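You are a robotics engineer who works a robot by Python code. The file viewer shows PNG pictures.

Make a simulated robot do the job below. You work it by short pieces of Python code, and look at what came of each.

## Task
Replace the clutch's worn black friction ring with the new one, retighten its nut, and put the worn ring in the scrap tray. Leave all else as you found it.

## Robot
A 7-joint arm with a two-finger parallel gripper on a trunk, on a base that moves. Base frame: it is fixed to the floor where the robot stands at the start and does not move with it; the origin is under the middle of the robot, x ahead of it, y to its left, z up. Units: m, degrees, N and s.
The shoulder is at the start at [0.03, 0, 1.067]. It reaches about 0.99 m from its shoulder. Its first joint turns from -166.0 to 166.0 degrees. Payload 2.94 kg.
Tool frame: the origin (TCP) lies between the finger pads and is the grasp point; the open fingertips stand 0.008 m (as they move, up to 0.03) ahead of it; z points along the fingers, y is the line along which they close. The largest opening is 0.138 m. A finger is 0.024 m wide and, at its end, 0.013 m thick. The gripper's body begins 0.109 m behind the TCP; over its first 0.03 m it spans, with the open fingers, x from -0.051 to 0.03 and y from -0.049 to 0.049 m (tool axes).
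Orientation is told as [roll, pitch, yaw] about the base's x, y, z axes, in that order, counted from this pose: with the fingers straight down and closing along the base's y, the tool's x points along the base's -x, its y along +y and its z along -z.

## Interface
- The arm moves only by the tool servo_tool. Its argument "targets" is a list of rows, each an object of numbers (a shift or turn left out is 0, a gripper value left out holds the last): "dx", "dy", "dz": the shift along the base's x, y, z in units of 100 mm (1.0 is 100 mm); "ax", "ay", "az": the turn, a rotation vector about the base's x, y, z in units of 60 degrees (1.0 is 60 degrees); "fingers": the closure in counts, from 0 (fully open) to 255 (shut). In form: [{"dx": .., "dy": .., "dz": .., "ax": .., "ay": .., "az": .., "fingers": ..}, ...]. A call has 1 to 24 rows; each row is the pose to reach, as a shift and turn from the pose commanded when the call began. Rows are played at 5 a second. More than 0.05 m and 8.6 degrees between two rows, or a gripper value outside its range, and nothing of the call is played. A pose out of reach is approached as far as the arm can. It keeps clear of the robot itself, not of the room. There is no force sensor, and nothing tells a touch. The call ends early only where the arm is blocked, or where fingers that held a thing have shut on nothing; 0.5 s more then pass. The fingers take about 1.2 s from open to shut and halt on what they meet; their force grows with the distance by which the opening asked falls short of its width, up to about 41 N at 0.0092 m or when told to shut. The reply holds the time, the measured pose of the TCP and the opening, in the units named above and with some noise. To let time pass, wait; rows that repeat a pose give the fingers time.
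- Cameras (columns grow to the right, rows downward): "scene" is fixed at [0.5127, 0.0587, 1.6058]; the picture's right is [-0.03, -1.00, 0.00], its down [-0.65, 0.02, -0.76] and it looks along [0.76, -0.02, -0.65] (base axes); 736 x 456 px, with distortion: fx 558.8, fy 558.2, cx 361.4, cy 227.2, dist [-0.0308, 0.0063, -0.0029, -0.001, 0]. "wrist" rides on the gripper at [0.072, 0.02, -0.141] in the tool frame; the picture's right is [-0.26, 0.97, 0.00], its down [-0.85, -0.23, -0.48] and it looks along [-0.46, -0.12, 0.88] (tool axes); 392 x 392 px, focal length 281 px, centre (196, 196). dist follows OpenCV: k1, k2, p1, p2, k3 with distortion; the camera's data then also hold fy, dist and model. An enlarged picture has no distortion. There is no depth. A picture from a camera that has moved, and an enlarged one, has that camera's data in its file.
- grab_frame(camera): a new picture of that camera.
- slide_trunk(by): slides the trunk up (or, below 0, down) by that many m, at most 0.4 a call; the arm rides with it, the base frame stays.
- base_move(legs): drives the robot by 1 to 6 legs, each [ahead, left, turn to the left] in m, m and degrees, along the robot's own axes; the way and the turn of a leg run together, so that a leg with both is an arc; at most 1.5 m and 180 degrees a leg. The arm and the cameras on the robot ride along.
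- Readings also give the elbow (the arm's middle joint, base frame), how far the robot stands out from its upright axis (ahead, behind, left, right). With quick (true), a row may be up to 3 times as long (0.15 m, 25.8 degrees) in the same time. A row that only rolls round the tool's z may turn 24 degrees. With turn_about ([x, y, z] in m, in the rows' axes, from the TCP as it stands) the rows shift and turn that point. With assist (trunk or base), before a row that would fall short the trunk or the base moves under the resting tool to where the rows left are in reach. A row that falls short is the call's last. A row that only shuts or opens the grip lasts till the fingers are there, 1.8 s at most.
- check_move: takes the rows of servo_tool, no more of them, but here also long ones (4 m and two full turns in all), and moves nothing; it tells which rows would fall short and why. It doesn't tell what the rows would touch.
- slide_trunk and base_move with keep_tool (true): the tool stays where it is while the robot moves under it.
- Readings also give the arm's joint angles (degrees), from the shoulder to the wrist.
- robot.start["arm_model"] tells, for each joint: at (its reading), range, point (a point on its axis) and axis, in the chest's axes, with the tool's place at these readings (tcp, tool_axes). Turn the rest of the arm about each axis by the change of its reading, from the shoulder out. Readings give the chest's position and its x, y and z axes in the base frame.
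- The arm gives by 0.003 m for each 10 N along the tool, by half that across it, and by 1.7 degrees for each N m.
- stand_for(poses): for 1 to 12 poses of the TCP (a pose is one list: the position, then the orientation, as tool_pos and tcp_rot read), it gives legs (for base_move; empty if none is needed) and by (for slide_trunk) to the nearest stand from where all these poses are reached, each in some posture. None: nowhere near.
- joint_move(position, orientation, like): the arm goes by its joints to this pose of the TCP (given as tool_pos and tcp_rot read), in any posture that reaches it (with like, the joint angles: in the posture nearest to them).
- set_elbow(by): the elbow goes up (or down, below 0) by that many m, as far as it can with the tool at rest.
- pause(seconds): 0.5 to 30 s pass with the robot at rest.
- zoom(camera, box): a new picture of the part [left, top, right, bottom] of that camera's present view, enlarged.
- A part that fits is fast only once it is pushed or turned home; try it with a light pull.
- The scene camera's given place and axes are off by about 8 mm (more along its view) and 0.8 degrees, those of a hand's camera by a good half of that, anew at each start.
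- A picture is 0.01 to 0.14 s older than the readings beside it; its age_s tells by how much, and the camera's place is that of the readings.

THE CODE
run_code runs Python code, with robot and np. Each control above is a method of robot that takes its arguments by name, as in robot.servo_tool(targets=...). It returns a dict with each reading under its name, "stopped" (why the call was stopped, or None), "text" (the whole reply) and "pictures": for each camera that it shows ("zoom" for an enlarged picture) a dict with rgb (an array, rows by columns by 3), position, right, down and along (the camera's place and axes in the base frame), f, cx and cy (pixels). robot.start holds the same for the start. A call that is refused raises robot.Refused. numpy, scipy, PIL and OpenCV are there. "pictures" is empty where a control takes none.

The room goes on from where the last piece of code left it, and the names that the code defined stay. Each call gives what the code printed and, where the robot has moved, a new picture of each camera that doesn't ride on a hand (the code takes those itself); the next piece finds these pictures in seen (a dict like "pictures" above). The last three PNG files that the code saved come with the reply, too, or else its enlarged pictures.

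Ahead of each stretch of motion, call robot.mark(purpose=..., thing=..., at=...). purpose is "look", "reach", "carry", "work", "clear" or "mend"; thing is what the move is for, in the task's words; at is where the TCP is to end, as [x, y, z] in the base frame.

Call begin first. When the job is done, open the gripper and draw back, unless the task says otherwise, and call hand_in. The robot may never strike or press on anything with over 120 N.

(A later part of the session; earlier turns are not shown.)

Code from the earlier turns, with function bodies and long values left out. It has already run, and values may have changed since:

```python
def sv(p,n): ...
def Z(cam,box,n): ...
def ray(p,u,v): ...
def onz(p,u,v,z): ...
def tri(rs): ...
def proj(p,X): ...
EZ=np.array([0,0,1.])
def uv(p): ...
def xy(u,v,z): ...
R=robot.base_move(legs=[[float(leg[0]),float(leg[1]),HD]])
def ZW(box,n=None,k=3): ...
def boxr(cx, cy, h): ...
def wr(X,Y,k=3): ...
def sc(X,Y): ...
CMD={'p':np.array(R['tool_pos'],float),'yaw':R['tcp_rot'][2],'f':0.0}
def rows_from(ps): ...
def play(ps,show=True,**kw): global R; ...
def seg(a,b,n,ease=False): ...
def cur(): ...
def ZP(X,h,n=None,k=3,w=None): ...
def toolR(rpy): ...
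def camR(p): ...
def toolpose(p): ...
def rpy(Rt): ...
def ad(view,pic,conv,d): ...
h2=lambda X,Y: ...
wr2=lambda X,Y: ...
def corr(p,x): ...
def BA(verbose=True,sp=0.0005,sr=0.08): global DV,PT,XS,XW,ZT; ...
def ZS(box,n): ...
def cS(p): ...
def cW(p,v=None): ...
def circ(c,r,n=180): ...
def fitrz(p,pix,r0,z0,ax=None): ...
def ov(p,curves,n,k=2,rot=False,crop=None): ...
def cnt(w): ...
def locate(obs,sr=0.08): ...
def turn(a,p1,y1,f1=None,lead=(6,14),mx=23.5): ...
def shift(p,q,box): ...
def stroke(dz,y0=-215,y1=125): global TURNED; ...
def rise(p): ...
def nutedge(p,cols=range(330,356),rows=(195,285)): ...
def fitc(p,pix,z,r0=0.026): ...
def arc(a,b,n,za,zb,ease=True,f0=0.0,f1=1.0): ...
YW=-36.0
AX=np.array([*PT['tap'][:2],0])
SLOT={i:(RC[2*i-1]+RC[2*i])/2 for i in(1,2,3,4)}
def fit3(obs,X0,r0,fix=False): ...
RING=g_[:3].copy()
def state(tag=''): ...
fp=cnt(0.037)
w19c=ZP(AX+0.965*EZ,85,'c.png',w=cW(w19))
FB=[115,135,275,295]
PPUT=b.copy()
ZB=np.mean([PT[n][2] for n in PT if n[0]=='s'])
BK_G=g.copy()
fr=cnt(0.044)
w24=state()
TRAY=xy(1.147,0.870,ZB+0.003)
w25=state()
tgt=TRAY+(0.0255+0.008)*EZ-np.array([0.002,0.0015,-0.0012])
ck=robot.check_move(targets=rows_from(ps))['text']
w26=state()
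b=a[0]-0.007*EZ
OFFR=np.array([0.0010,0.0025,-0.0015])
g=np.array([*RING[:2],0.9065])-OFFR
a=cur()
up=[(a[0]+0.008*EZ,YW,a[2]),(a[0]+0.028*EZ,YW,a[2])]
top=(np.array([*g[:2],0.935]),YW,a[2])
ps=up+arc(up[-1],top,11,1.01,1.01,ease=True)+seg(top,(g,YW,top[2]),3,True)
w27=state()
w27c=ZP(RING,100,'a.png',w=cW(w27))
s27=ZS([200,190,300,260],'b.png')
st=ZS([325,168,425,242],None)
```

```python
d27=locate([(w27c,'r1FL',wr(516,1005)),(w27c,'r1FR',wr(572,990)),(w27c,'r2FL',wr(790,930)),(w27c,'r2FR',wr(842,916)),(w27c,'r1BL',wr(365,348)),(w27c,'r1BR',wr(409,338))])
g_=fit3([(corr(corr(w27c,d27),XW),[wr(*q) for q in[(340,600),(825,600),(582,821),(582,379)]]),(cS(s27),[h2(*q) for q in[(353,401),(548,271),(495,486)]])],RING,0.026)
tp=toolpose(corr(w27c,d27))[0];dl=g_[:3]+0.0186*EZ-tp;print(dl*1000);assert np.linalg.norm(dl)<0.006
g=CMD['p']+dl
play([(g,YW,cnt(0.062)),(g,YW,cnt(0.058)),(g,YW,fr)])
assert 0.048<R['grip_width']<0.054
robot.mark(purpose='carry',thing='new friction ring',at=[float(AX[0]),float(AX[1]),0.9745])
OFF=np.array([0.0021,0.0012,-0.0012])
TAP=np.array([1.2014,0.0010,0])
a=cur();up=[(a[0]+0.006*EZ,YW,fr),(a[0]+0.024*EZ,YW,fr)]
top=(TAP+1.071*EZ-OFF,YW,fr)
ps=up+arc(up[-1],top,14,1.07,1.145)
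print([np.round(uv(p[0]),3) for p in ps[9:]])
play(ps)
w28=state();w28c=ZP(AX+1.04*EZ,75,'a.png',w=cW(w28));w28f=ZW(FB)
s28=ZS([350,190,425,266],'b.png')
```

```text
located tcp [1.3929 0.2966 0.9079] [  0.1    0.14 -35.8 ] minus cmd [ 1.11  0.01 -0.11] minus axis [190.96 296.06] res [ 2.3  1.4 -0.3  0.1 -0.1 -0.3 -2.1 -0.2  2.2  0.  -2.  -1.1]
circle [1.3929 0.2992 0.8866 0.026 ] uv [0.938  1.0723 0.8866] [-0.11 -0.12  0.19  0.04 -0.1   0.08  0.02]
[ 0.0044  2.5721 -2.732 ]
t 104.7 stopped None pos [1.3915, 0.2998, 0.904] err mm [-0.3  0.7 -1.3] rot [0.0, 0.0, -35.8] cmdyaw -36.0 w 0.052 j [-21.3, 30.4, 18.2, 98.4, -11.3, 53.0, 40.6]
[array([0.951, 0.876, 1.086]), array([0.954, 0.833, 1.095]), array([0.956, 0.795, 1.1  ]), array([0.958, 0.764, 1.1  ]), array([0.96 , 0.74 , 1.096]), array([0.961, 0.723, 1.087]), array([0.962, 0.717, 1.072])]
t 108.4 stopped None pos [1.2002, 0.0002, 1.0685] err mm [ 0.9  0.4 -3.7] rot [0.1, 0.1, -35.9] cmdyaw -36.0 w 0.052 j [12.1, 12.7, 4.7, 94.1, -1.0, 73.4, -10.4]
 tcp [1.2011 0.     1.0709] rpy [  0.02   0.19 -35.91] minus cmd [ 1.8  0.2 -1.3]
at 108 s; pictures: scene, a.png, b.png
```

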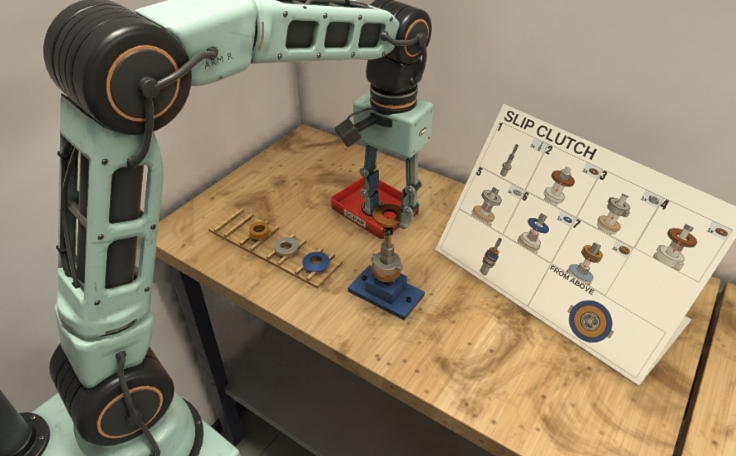

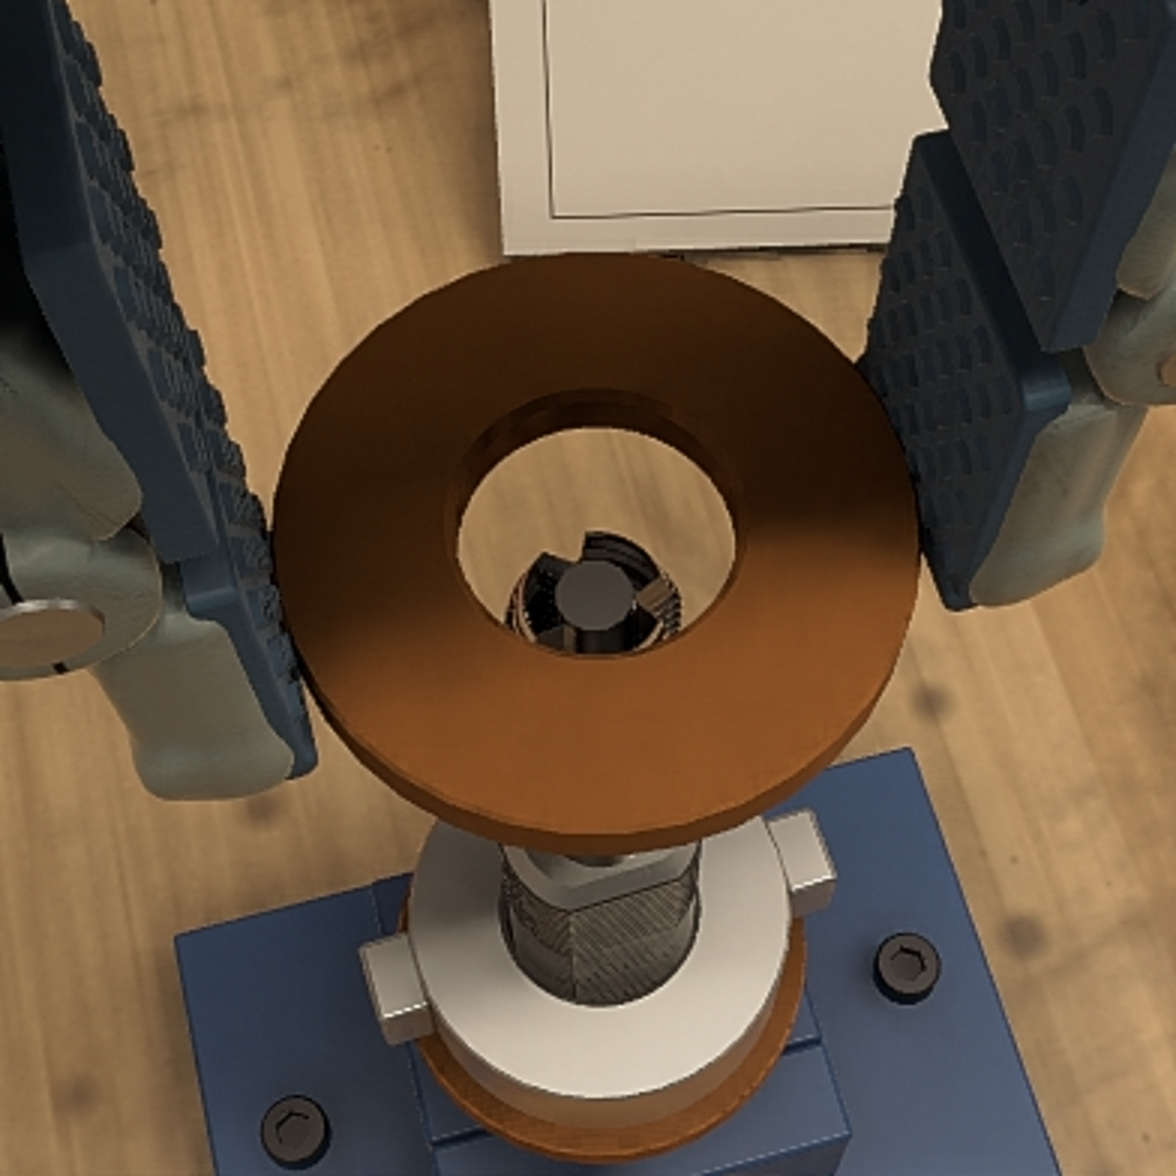

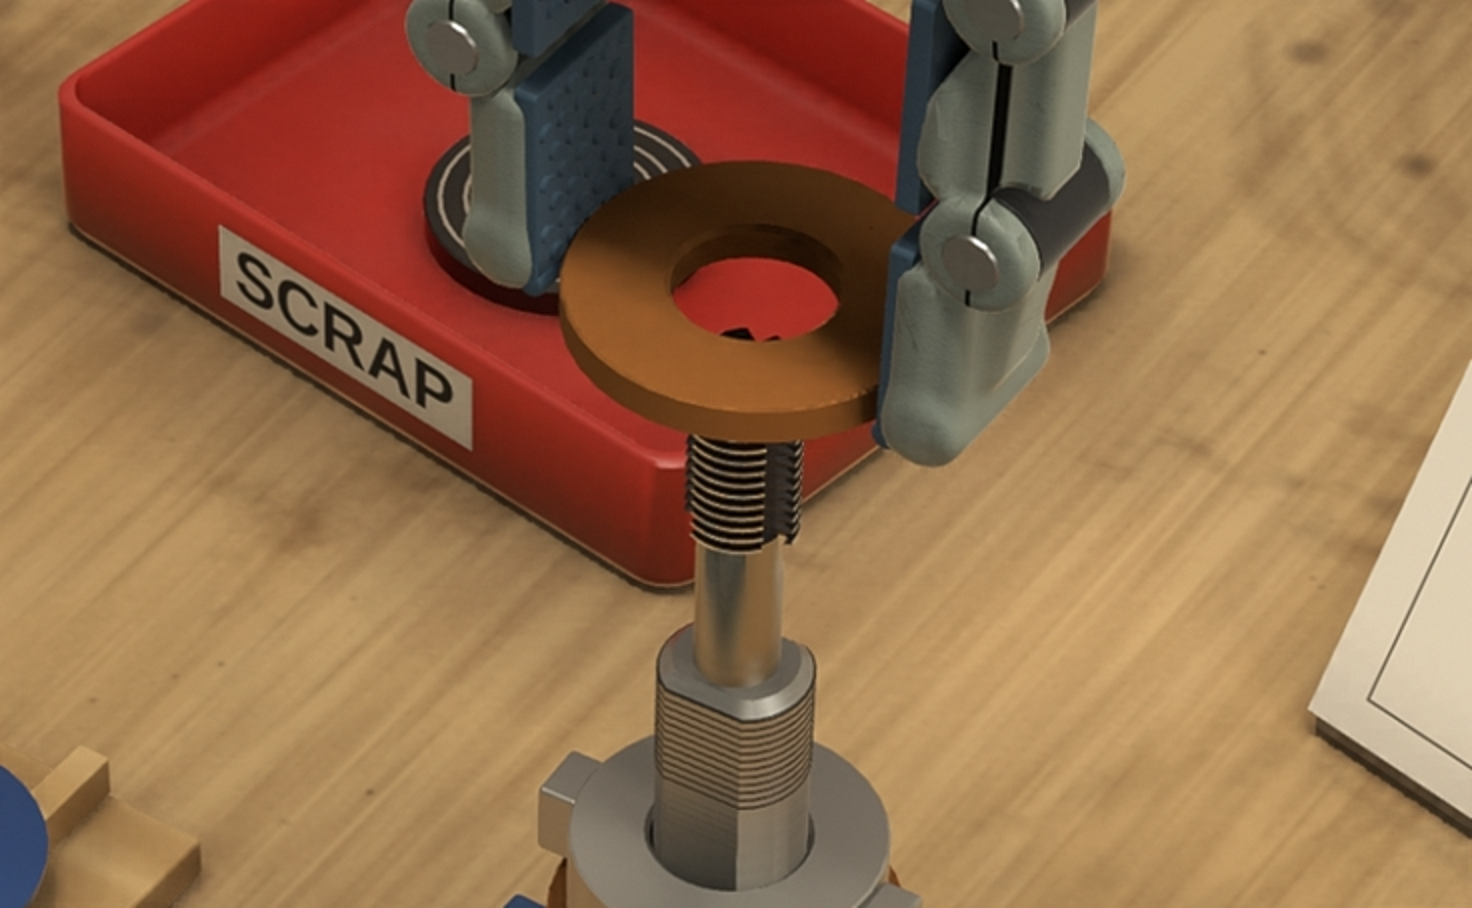

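```python
TAP3=np.array([1.2014,0.0010,1.0395])
d28=locate([(w28c,'boltL',wr(293,1128)),(w28c,'boltR',wr(909,965)),(w28c,'bBL',wr(174,938)),(w28c,'bBR',wr(911,746)),(w28c,TAP3,wr(595,595))])
g_=fit3([(corr(corr(w28c,d28),XW),[wr(*q) for q in[(272,545),(920,545),(596,835),(596,251)]]),(cS(s28),[h2(*q) for q in[(559,283),(755,160),(752,413)]])],AX+1.052*EZ,0.026)
dl=(np.array([1.2017,0.0008,0])-g_[:3])*[1,1,0];print(dl*1000);assert np.linalg.norm(dl)<0.004
q=CMD['p']+dl;zb=CMD['p'][2]-(g_[2]-0.9935)
play([(np.array([*q[:2],z]),YW,fr) for z in(1.068,1.059,1.047,1.034,1.022,zb+0.002,zb)])
w29=state();w29c=ZP(AX+0.995*EZ,85,'a.png',w=cW(w29));s29=ZS([350,214,425,290],'b.png');w29f=ZW(FB)
```

```text
located tcp [1.2017 0.0002 1.0698] [  0.14   0.13 -35.92] minus cmd [ 2.39  0.37 -2.43] minus axis [-0.22 -0.36] res [-0.6 -2.   1.3  1.1  0.2  2.  -0.1 -0.9 -0.8 -0.3]
circle [1.2018 0.0004 1.0518 0.0259] uv [0.9633 0.7185 1.0518] [-0.25 -0.25  0.06 -0.19 -0.15  0.46  0.32]
[-0.0985  0.4263 -0.    ]
t 110.2 stopped None pos [1.2007, 0.0008, 1.0113] err mm [ 1.5  0.6 -2.6] rot [0.0, 0.1, -35.8] cmdyaw -36.0 w 0.052 j [11.8, 15.2, 4.6, 100.6, -1.3, 64.4, -10.1]
 tcp [1.2019 0.002  1.0115] rpy [  0.06   0.1  -35.88] minus cmd [ 2.7  1.8 -2.4]
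at 110 s; pictures: scene, a.png, b.png
```

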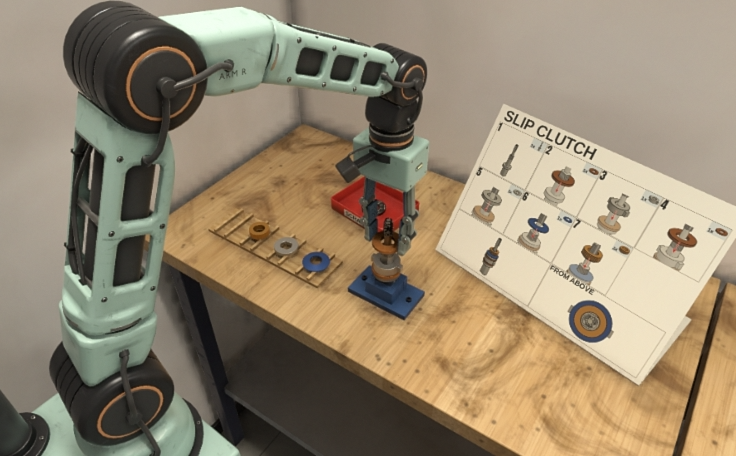

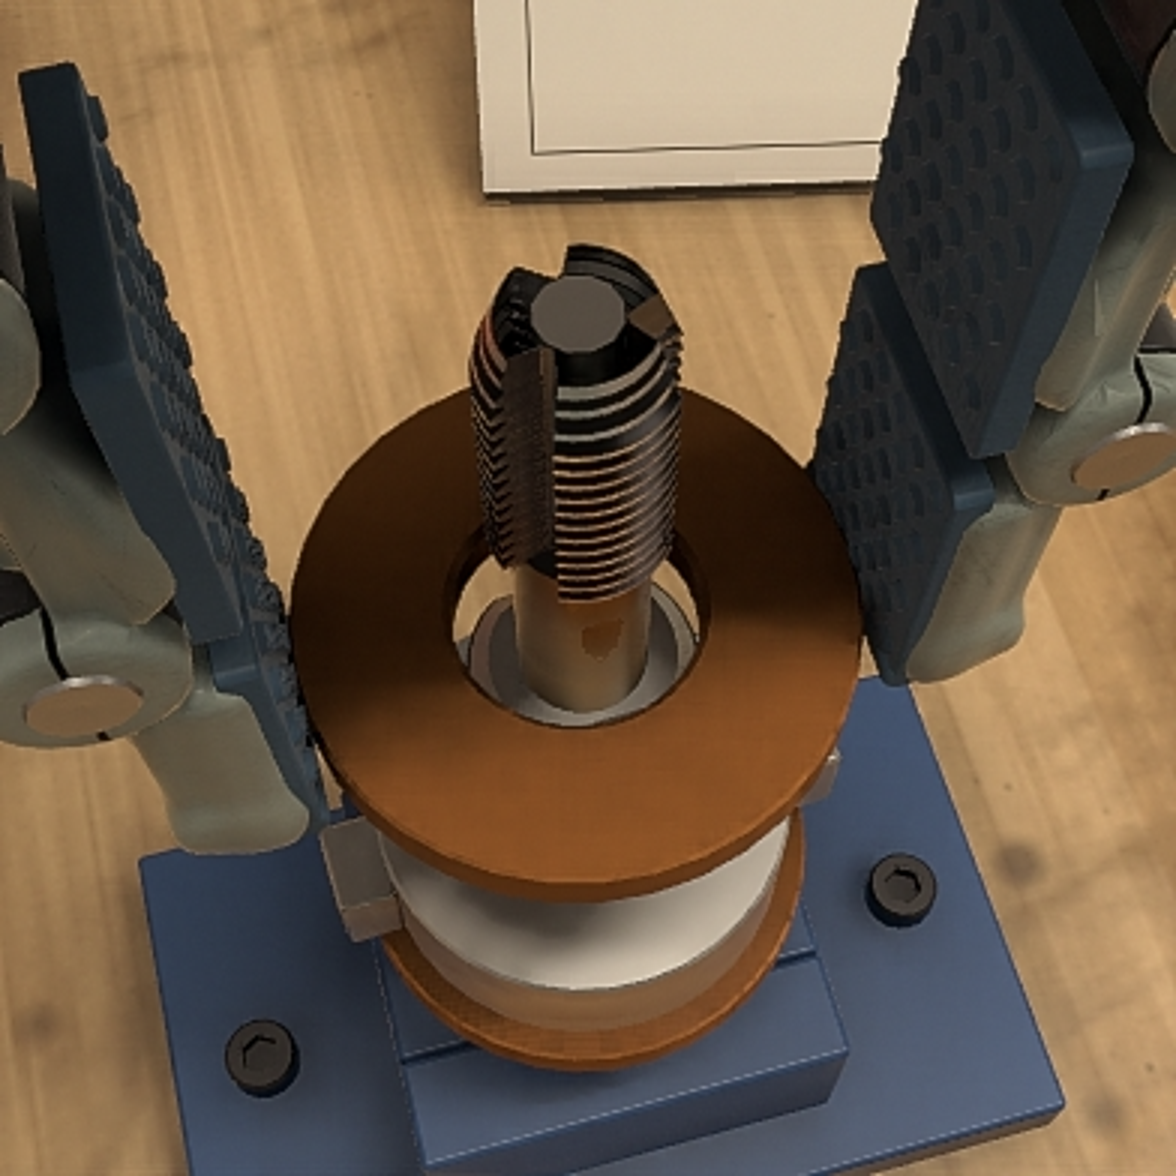

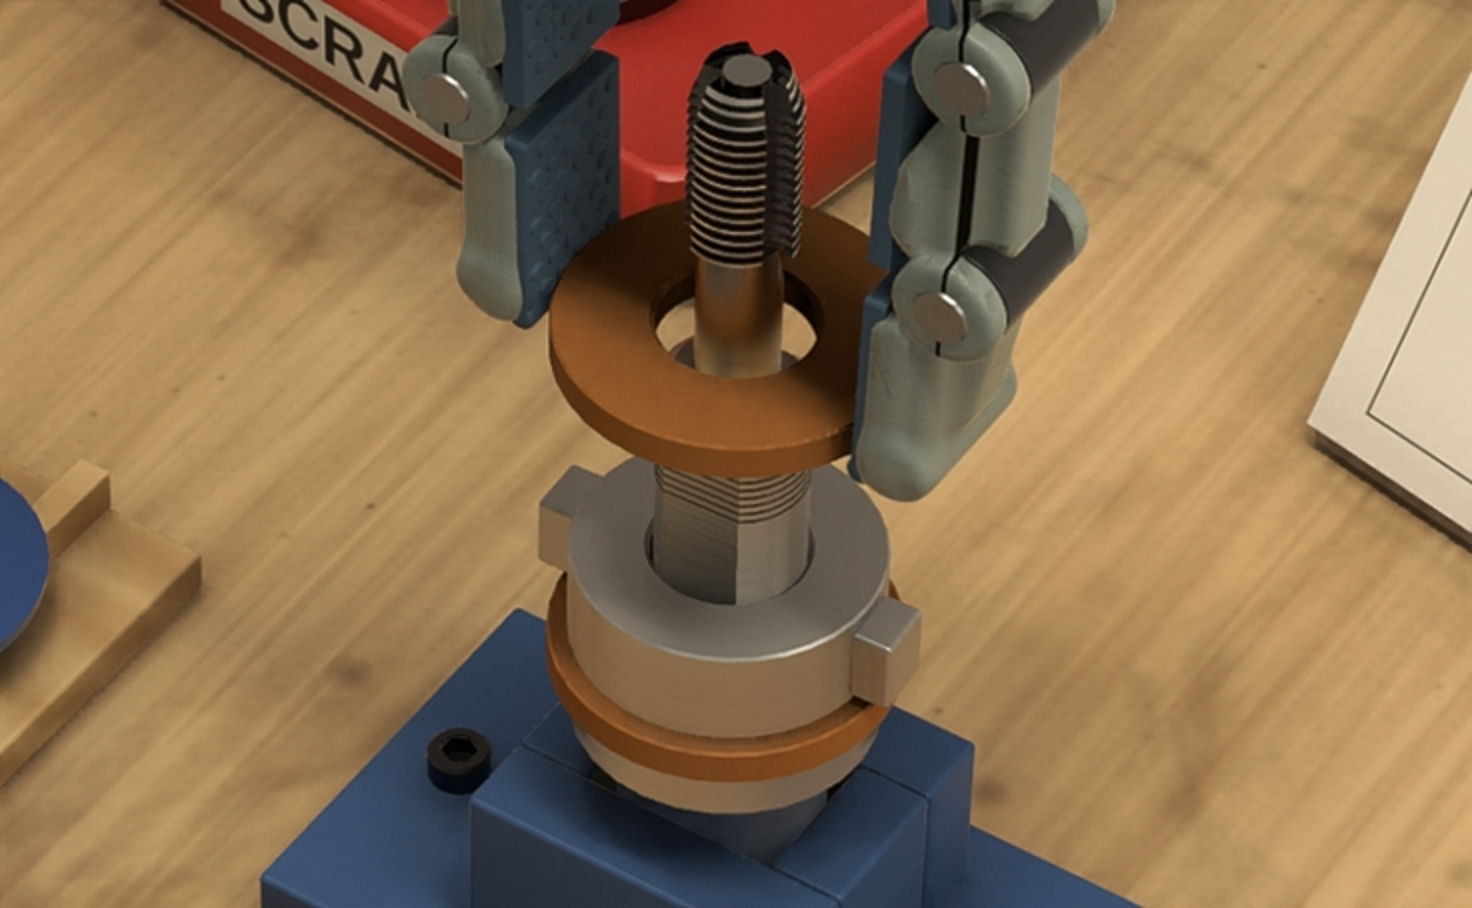

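```python
d29=locate([(w29c,'boltL',wr(260,1054)),(w29c,'boltR',wr(903,884)),(w29c,'bBL',wr(138,859)),(w29c,'bFR',wr(1066,1104)),(w29c,TAP3,wr(579,314))])
g_=fit3([(corr(corr(w29c,d29),XW),[wr(*q) for q in[(290,628),(862,628),(576,885),(400,423),(750,422)]]),(cS(s29),[h2(*q) for q in[(549,320),(738,451),(620,218),(850,220)]])],AX+0.993*EZ,0.026)
SH=np.array([1.2018,0.0007,0])
dl=(SH-g_[:3])*[1,1,0];print(dl*1000);assert np.linalg.norm(dl)<0.002
q=CMD['p']+dl;zb=CMD['p'][2]-(g_[2]-0.9555);z0=CMD['p'][2];print(zb,BK_G)
play([(np.array([*q[:2],z]),YW,fr) for z in(z0-0.002,z0-0.005,z0-0.008,z0-0.012,z0-0.018,z0-0.025,z0-0.031,zb+0.002,zb)])
w30=state();w30c=ZP(AX+0.958*EZ,85,'a.png',w=cW(w30));s30=ZS([350,214,425,290],'b.png')
```

```text
located tcp [1.2022 0.0009 1.0116] [  0.13   0.13 -35.92] minus cmd [ 2.97  0.68 -2.29] minus axis [0.27 0.38] res [ 0.1 -0.3  0.2 -0.7 -0.5  0.3  0.7  0.1 -0.6  0.9]
circle [1.2024 0.001  0.9935 0.026 ] uv [0.9634 0.7194 0.9935] [-0.38 -0.28  0.07 -0.28 -0.39 -0.15  0.42  0.31  0.68]
[-0.5689 -0.3452 -0.    ]
0.9758935688334245 [ 1.2    -0.0008  0.9764]
t 112.3 stopped None pos [1.1981, -0.0012, 0.9739] err mm [-0.5 -1.1 -2. ] rot [0.1, 0.1, -35.8] cmdyaw -36.0 w 0.052 j [11.8, 17.5, 4.4, 104.0, -1.5, 58.7, -10.2]
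 tcp [1.2014 0.002  0.9736] rpy [  0.08   0.15 -35.92] minus cmd [ 2.8  2.1 -2.3]
at 112 s; pictures: scene, a.png, b.png
```

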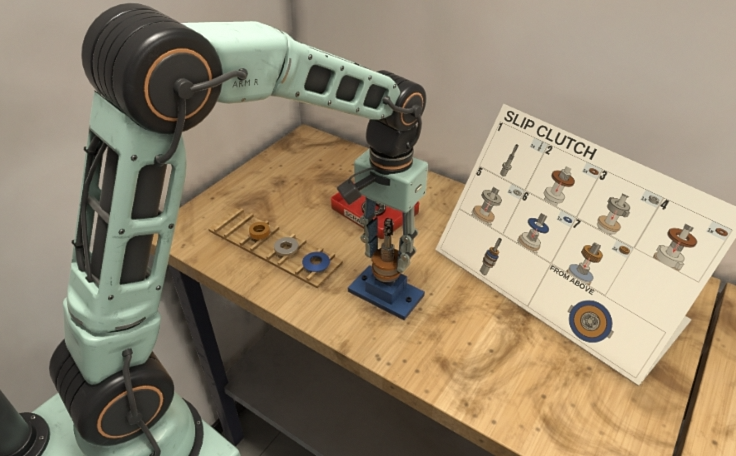

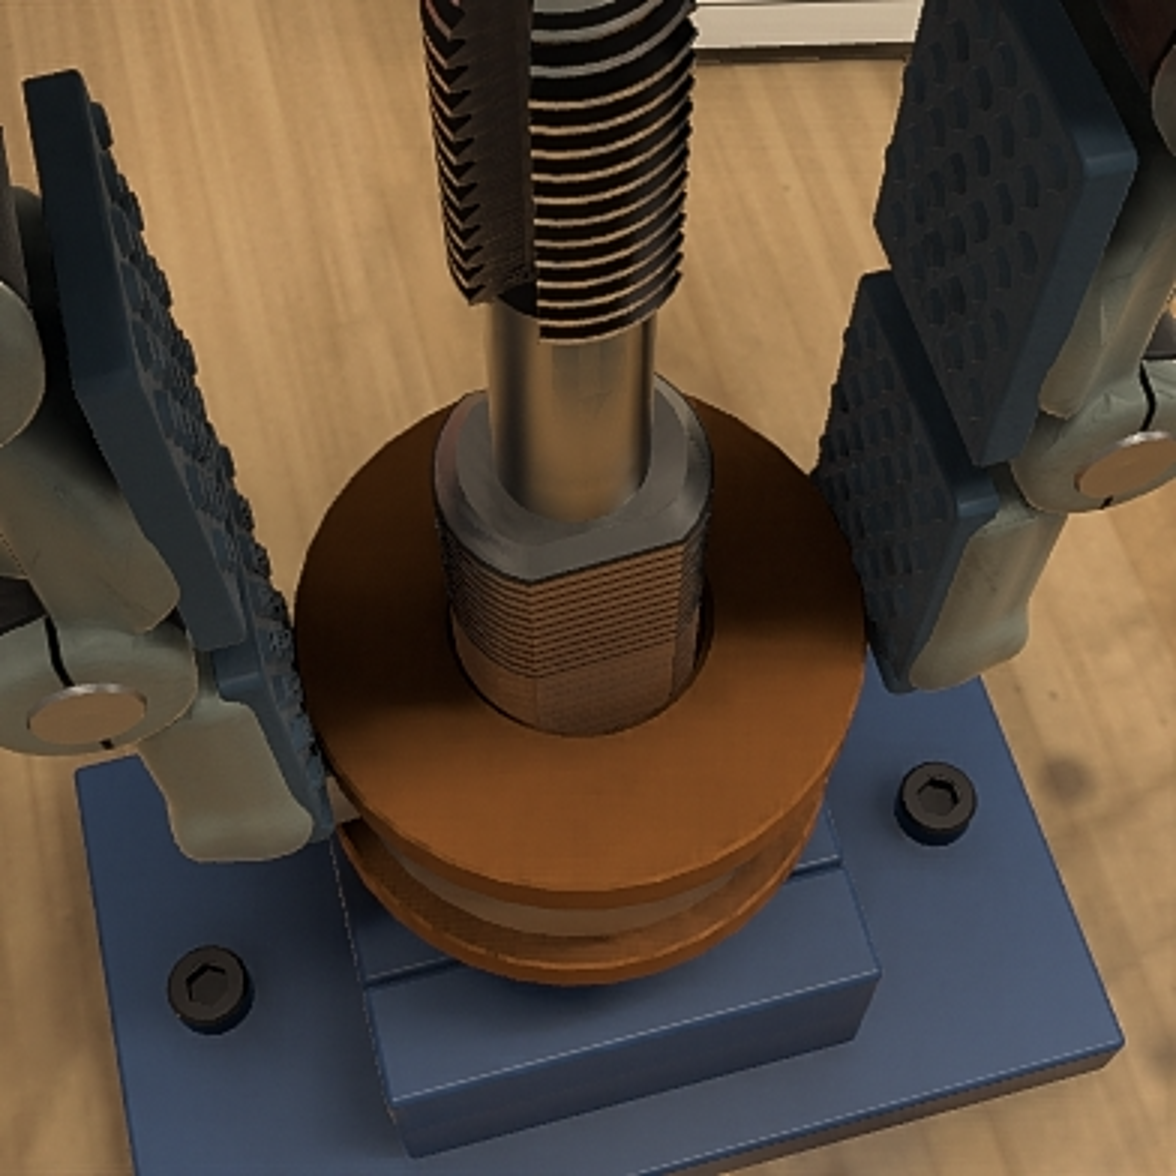

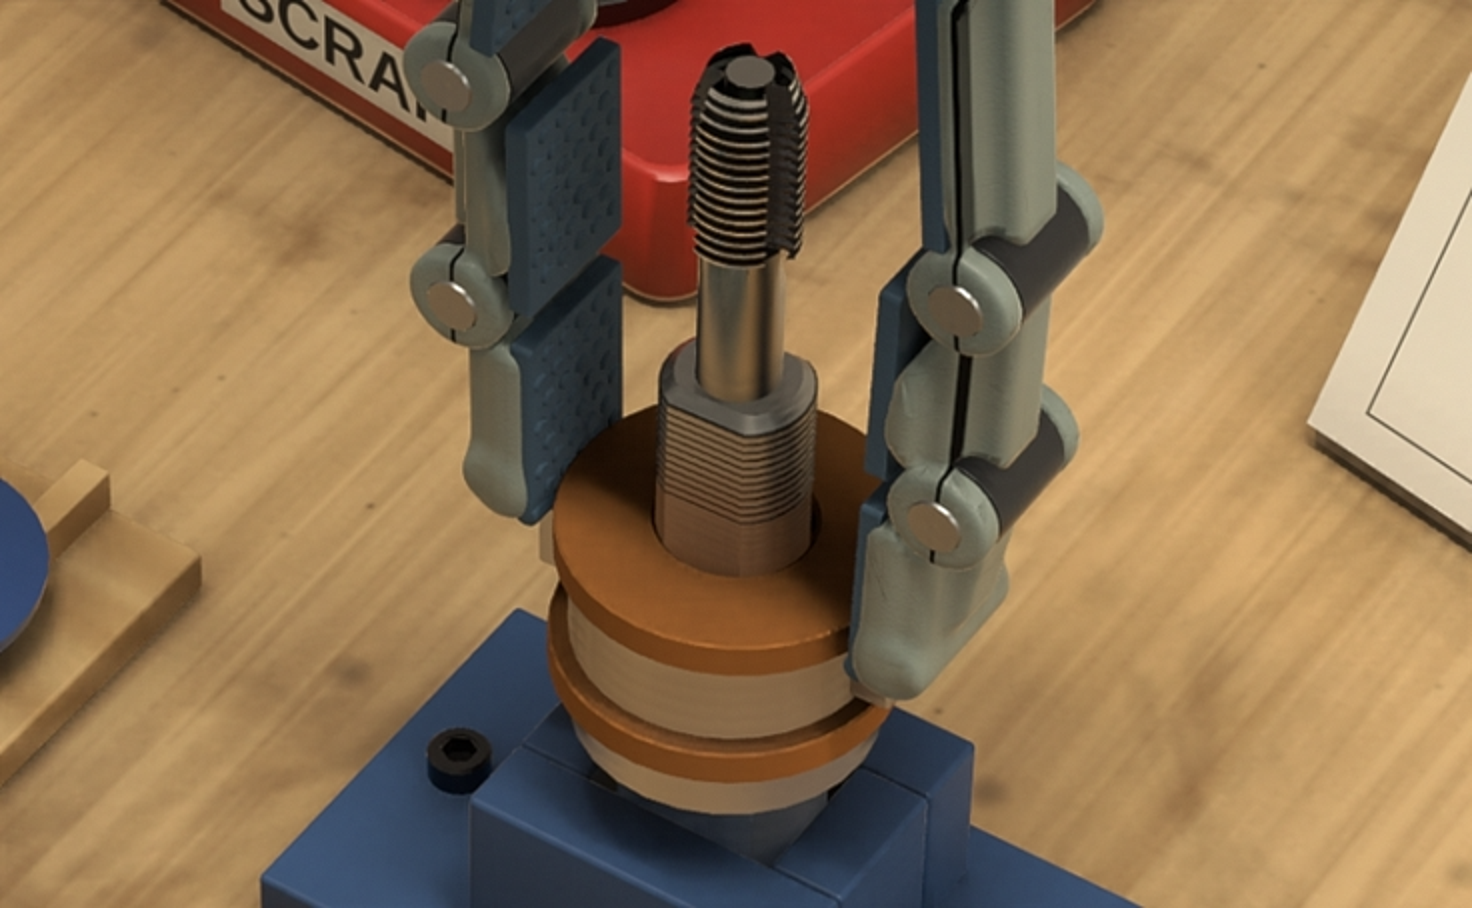

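```python
a=cur()
robot.mark(purpose='clear',thing='new friction ring',at=[float(AX[0]),float(AX[1]),1.072])
play([(a[0],YW,cnt(0.062))])
robot.mark(purpose='reach',thing='pressure plate',at=[float(x) for x in SLOT[3]+0.026*EZ])
a=cur();up=[(np.array([*a[0][:2],z]),YW,a[2]) for z in(0.986,1.012,1.044,1.072)]
g=PPUT+0.001*EZ;top=(np.array([*g[:2],0.935]),YW,cnt(0.055))
ps=up+arc(up[-1],top,10,1.125,1.06)+seg(top,(g,YW,top[2]),3,True)
play(ps)
w31=state();w31c=ZP(SLOT[3]+0.005*EZ,85,'a.png',w=cW(w31))
s31=ZS([250,220,350,295],'b.png');s31c=ZS([350,214,425,290],'c.png')
```

```text
t 113.0 stopped None pos [1.1979, -0.0016, 0.9739] err mm [-0.7 -1.5 -2. ] rot [0.1, 0.1, -35.8] cmdyaw -36.0 w 0.0621 j [11.9, 17.5, 4.4, 104.0, -1.5, 58.7, -10.2]
t 116.8 stopped None pos [1.3102, 0.1853, 0.9084] err mm [0.1 0.  0.5] rot [-0.3, 0.1, -35.8] cmdyaw -36.0 w 0.0562 j [-7.0, 22.3, 15.3, 110.2, -7.9, 48.7, 23.2]
 tcp [1.3125 0.1863 0.9081] rpy [ -0.26   0.17 -35.84] minus cmd [2.3 1.  0.2]
at 117 s; pictures: scene, a.png, b.png, c.png
```

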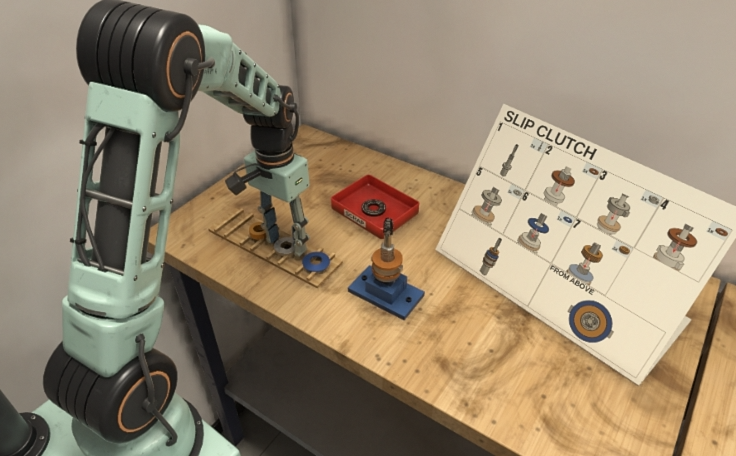

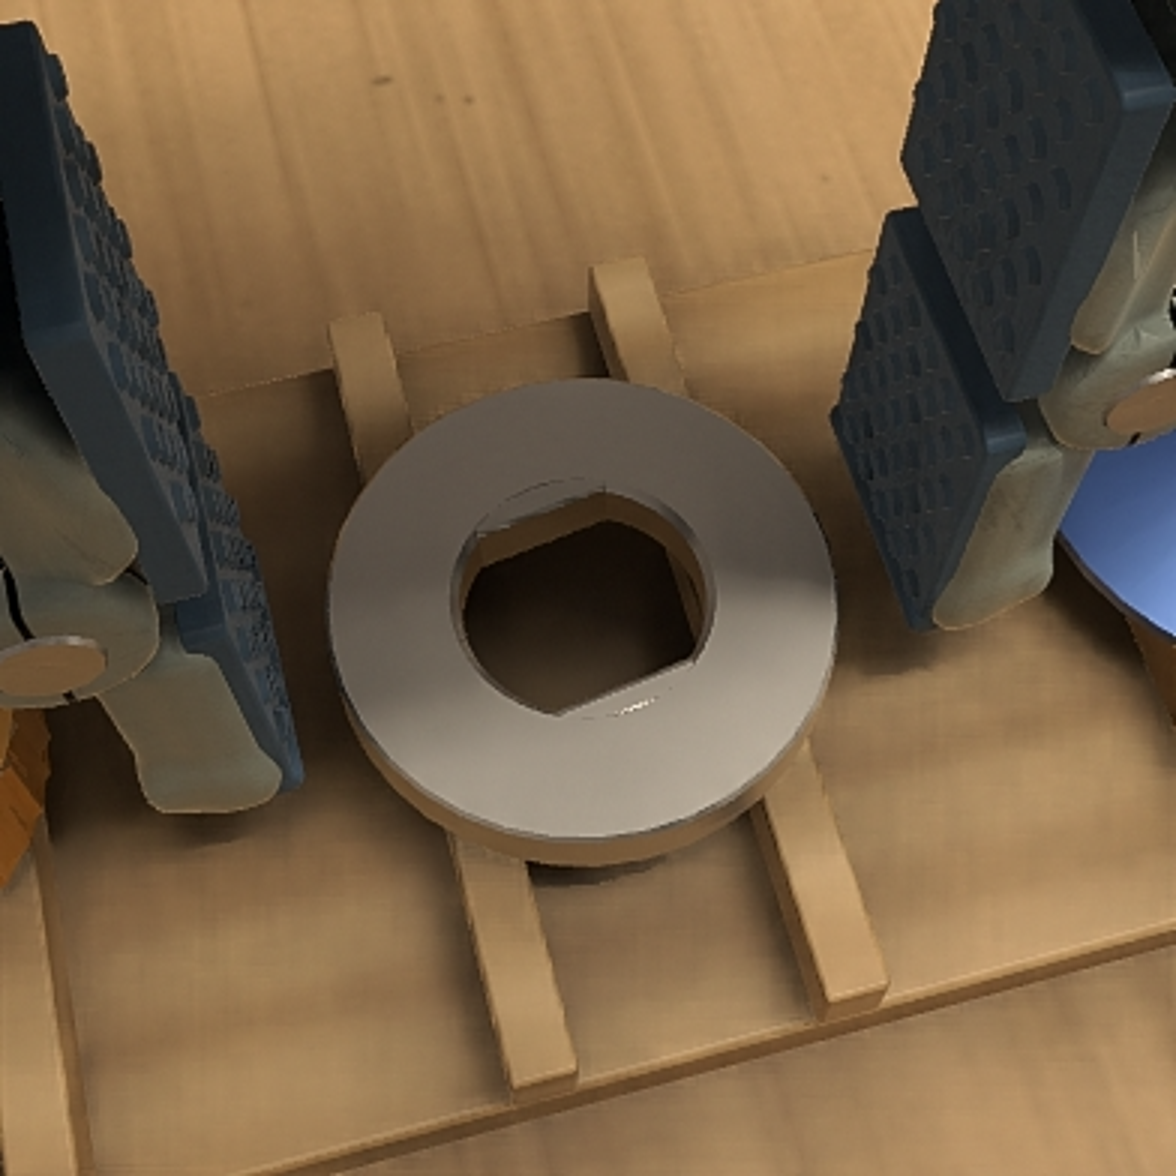

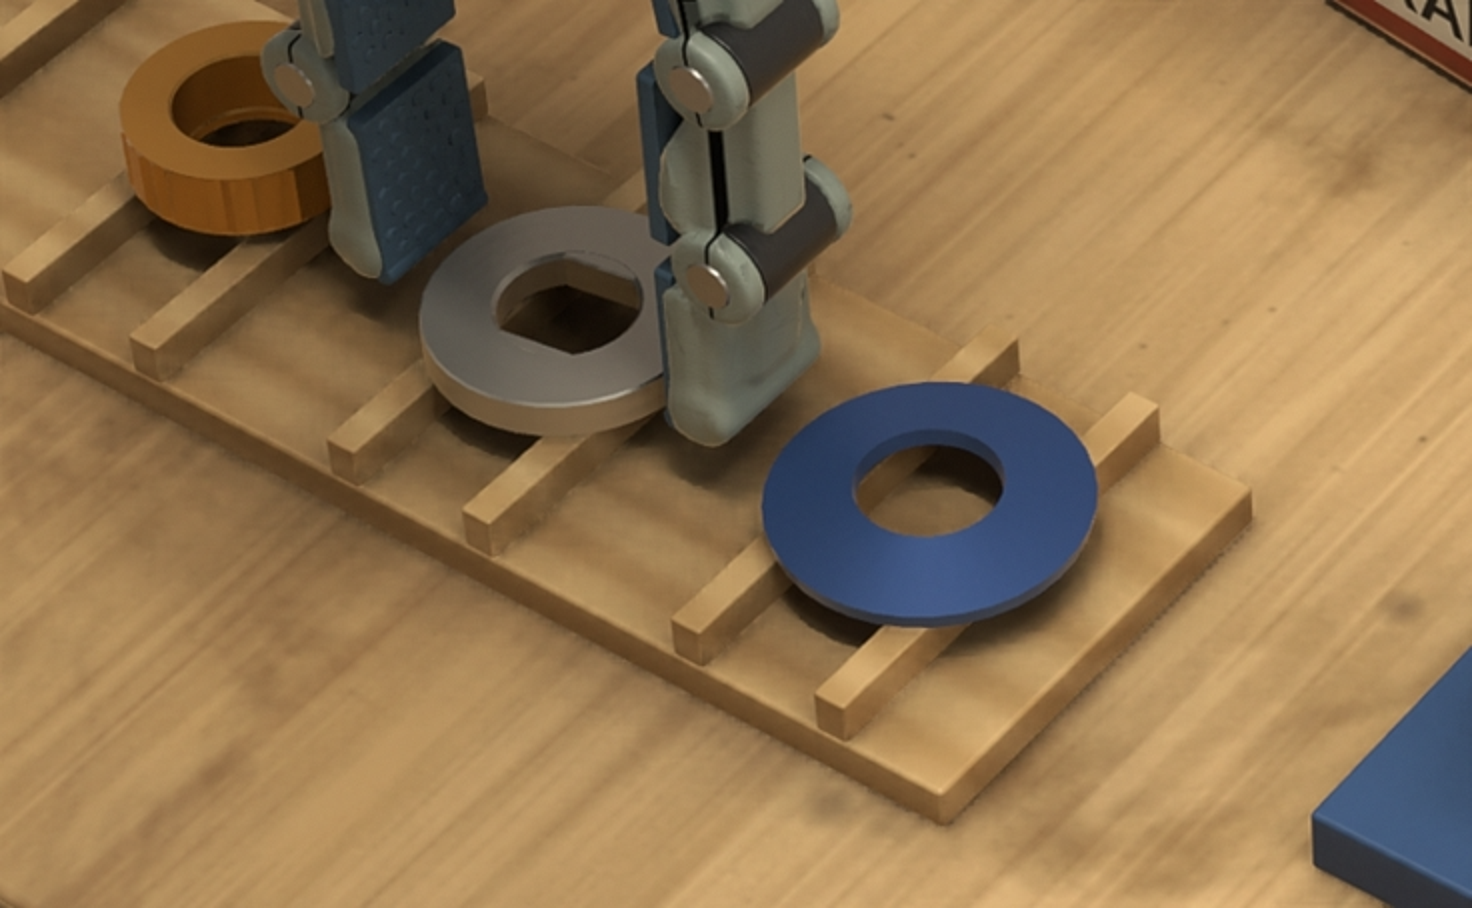

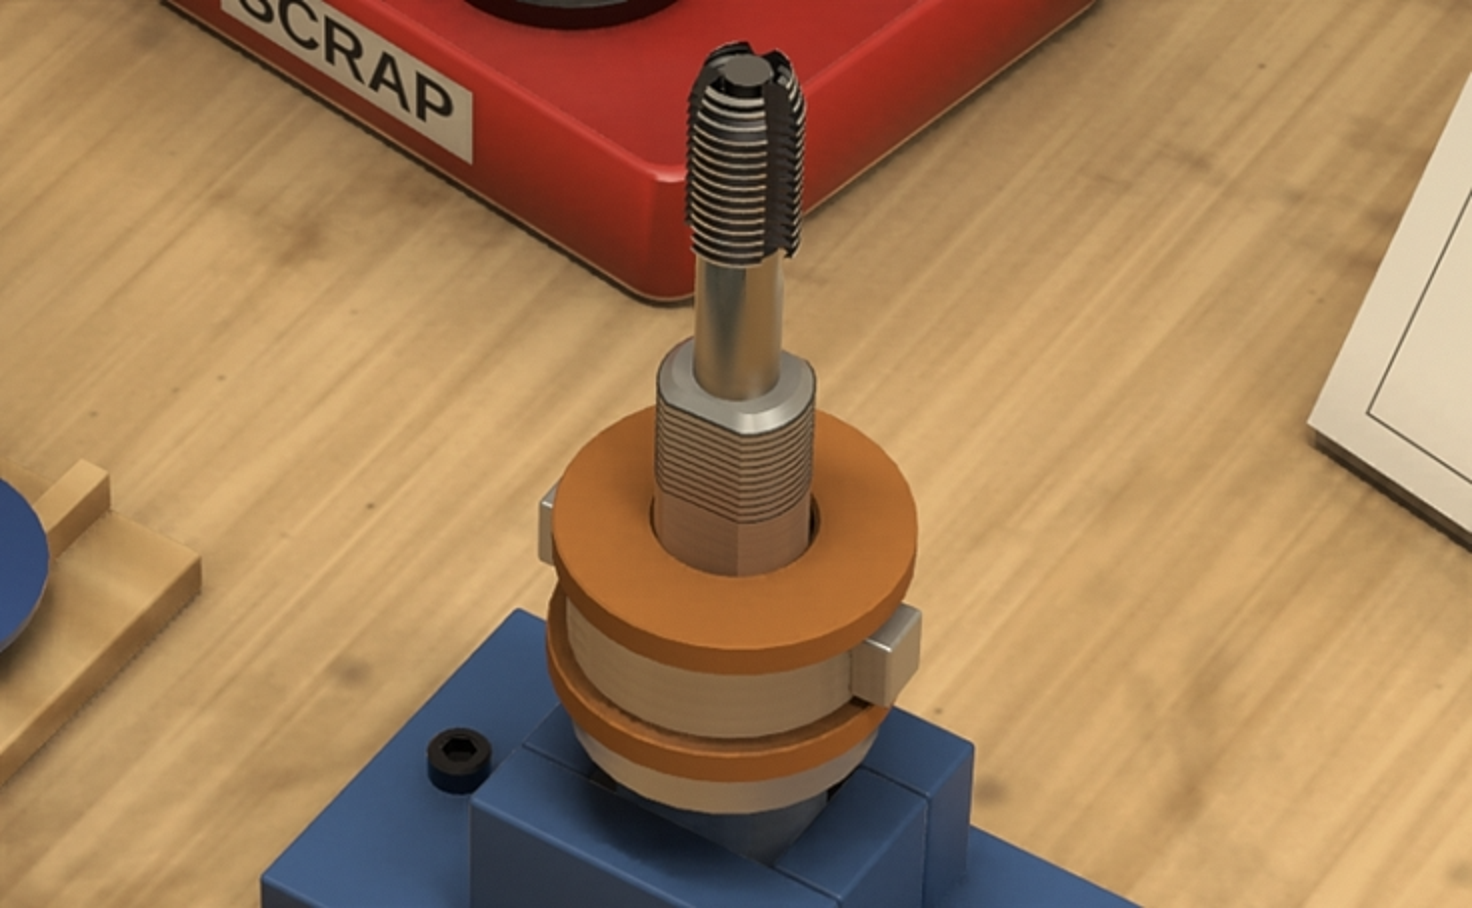

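```python
d31=locate([(w31c,'r5FL',wr(513,1090)),(w31c,'r5FR',wr(577,1072)),(w31c,'r6FL',wr(831,1001)),(w31c,'r6FR',wr(890,986)),(w31c,'r6BL',wr(593,267)),(w31c,'r6BR',wr(644,257))])
c=corr(corr(w31c,d31),XW)
g_=fit3([(c,[wr(*q) for q in[(328,610),(838,610),(583,839),(585,377)]]),(cS(s31),[h2(*q) for q in[(419,316),(556,407),(580,206)]])],SLOT[3]+0.0066*EZ,0.023)
def ang(c,a,b,z):
    d=onz(c,*a,z)-onz(c,*b,z);return round(np.degrees(np.arctan2(d[1],d[0])),1)
print('plate flat',ang(c,wr(558,713),wr(694,660),0.886),'shaft flat',ang(cW(w30c),wr(533,583),wr(685,541),0.981),'plate when on',ang(cW(w19c),wr(565,742),wr(703,691),0.962))
tp=toolpose(corr(w31c,d31))[0];dl=g_[:3]+0.0203*EZ-tp;print(dl*1000);assert np.linalg.norm(dl)<0.005
g=CMD['p']+dl
play([(g,YW,cnt(0.055)),(g,YW,fp)])
assert 0.043<R['grip_width']<0.049
robot.mark(purpose='carry',thing='pressure plate',at=[float(AX[0]),float(AX[1]),0.9825])
OFF=np.array([0.0024,0.0006,-0.0020])
a=cur();up=[(a[0]+0.006*EZ,YW,fp),(a[0]+0.024*EZ,YW,fp)]
top=(TAP+1.072*EZ-OFF,YW,fp)
ps=up+arc(up[-1],top,12,1.08,1.145)
print([np.round(uv(p[0]),3) for p in ps[7:]])
play(ps)
w32=state();w32c=ZP(AX+1.04*EZ,75,'a.png',w=cW(w32));w32f=ZW(FB)
s32=ZS([350,190,425,266],'b.png')
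```

```text
located tcp [1.3132 0.1854 0.9087] [ -0.26   0.13 -35.84] minus cmd [3.06 0.1  0.81] minus axis [111.31 184.85] res [-0.6  1.1  0.2 -0.1  0.7 -0.9 -0.6 -0.3 -1.2  0.5  1.5 -0.1]
circle [1.3119 0.1863 0.8866 0.0234] uv [0.9405 0.9333 0.8866] [-0.19 -0.13 -0.16  0.1   0.26  0.11  0.  ]
plate flat 62.1 shaft flat 56.5 plate when on 61.1
[-1.348   0.883  -1.7244]
t 117.7 stopped None pos [1.3102, 0.1865, 0.9056] err mm [ 1.4  0.3 -0.5] rot [-0.3, 0.1, -35.8] cmdyaw -36.0 w 0.0463 j [-7.1, 22.2, 15.2, 110.8, -7.9, 48.1, 23.3]
[array([0.946, 0.855, 1.066]), array([0.95 , 0.821, 1.086]), array([0.954, 0.787, 1.099]), array([0.957, 0.756, 1.103]), array([0.959, 0.733, 1.099]), array([0.961, 0.72 , 1.088]), array([0.961, 0.717, 1.074])]
t 120.9 stopped None pos [1.2024, 0.0018, 1.0724] err mm [ 3.4  1.4 -1.6] rot [-0.3, 0.1, -35.8] cmdyaw -36.0 w 0.0463 j [12.5, 12.7, 5.8, 93.8, -1.6, 73.7, -9.8]
 tcp [1.2023 0.0018 1.0723] rpy [ -0.26   0.22 -35.82] minus cmd [ 3.3  1.4 -1.7]
at 121 s; pictures: scene, a.png, b.png
```

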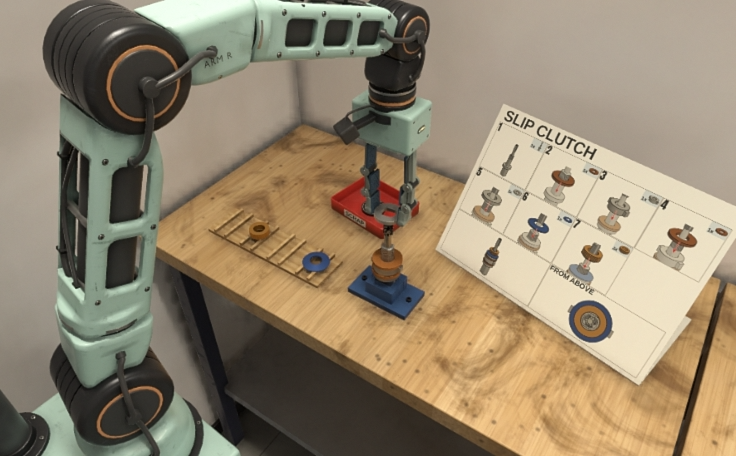

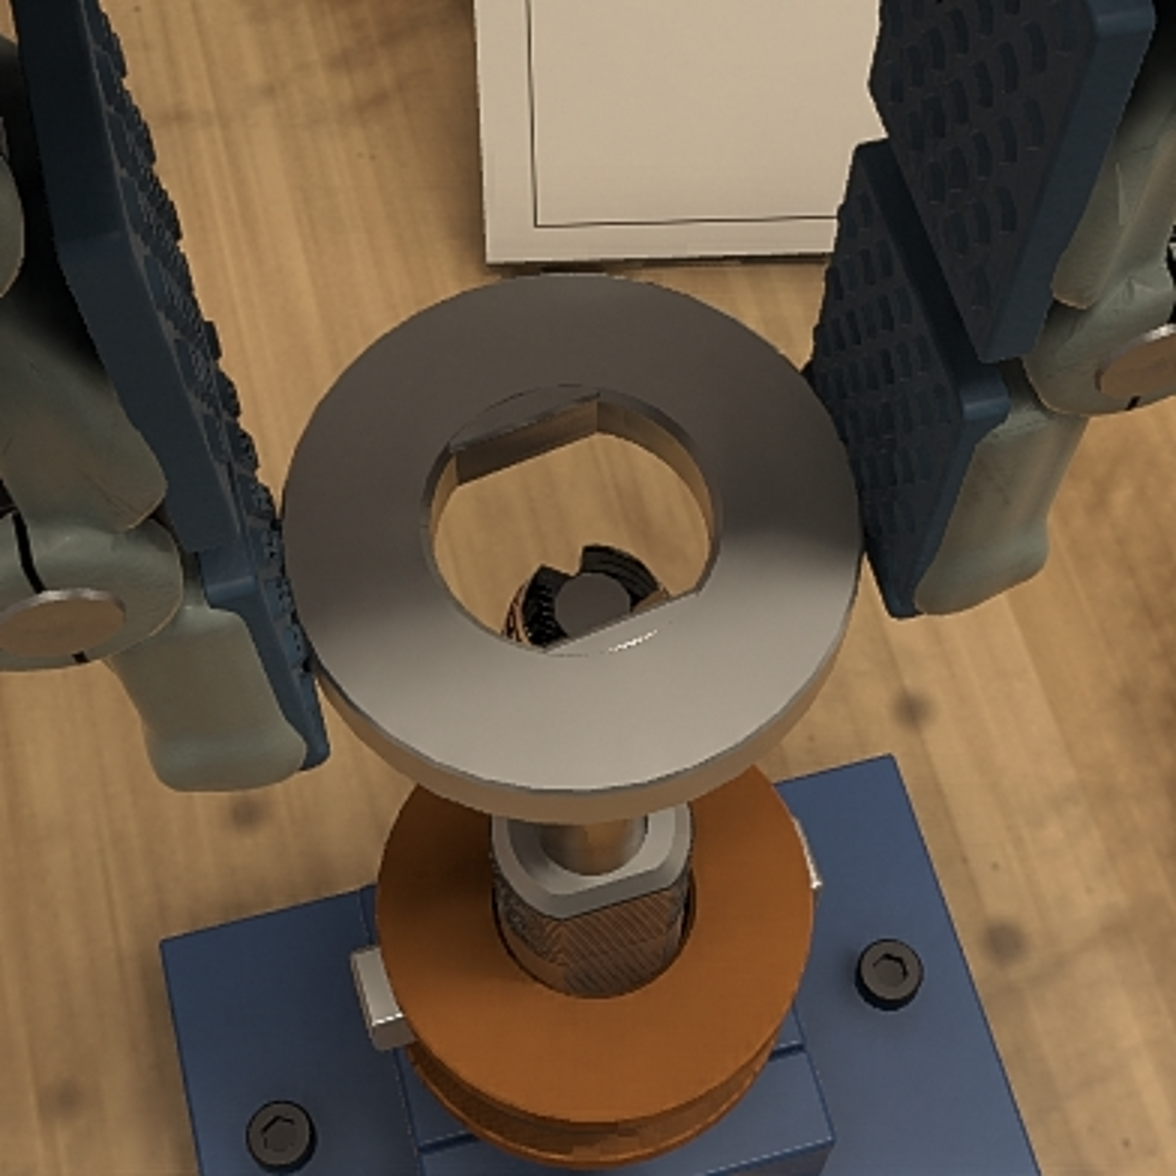

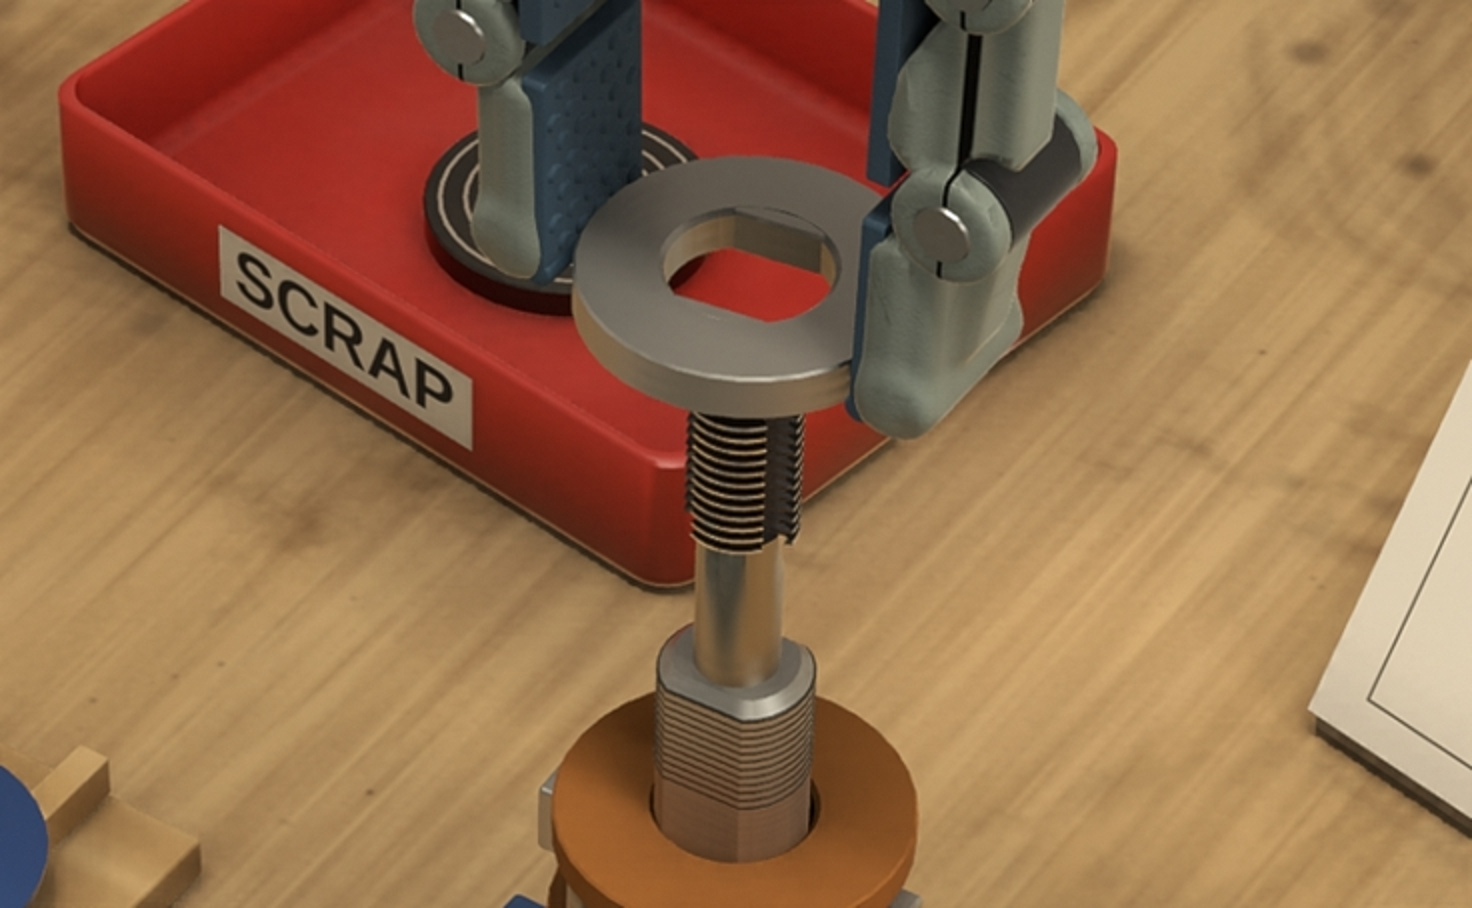

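```python
d32=locate([(w32c,'boltL',wr(280,1133)),(w32c,'boltR',wr(891,970)),(w32c,'bBL',wr(160,942)),(w32c,'bBR',wr(893,754)),(w32c,TAP3,wr(593,606))])
c=corr(corr(w32c,d32),XW)
g_=fit3([(c,[wr(*q) for q in[(282,535),(862,535),(572,793),(572,274)]]),(cS(s32),[h2(*q) for q in[(573,267),(752,155),(748,384)]])],AX+1.052*EZ,0.023)
print('plate near',ang(c,wr(544,650),wr(699,591),1.052),'far',ang(c,wr(457,486),wr(596,433),1.046),'scene',ang(cS(s32),h2(673,294),h2(762,323),1.052),ang(cS(s32),h2(734,247),h2(819,272),1.046))
wz=ZP(AX+0.981*EZ,25,'a.png',w=corr(corr(w32,d32),XW))
sz=ZS([378,237,396,255],'b.png')
```

```text
located tcp [1.2031 0.0014 1.0722] [ -0.14   0.1  -35.86] minus cmd [ 4.14  0.98 -1.84] minus axis [1.24 0.85] res [ 0.3 -0.9  0.9 -0.  -0.1  1.5 -0.2 -0.1 -1.  -0.5]
circle [1.204  0.0008 1.0529 0.0234] uv [0.9648 0.7202 1.0529] [-0.27 -0.22 -0.1  -0.27 -0.05  0.53  0.4 ]
plate near 61.8 far 62.8 scene 61.1 63.2
at 121 s; pictures: a.png, b.png
```

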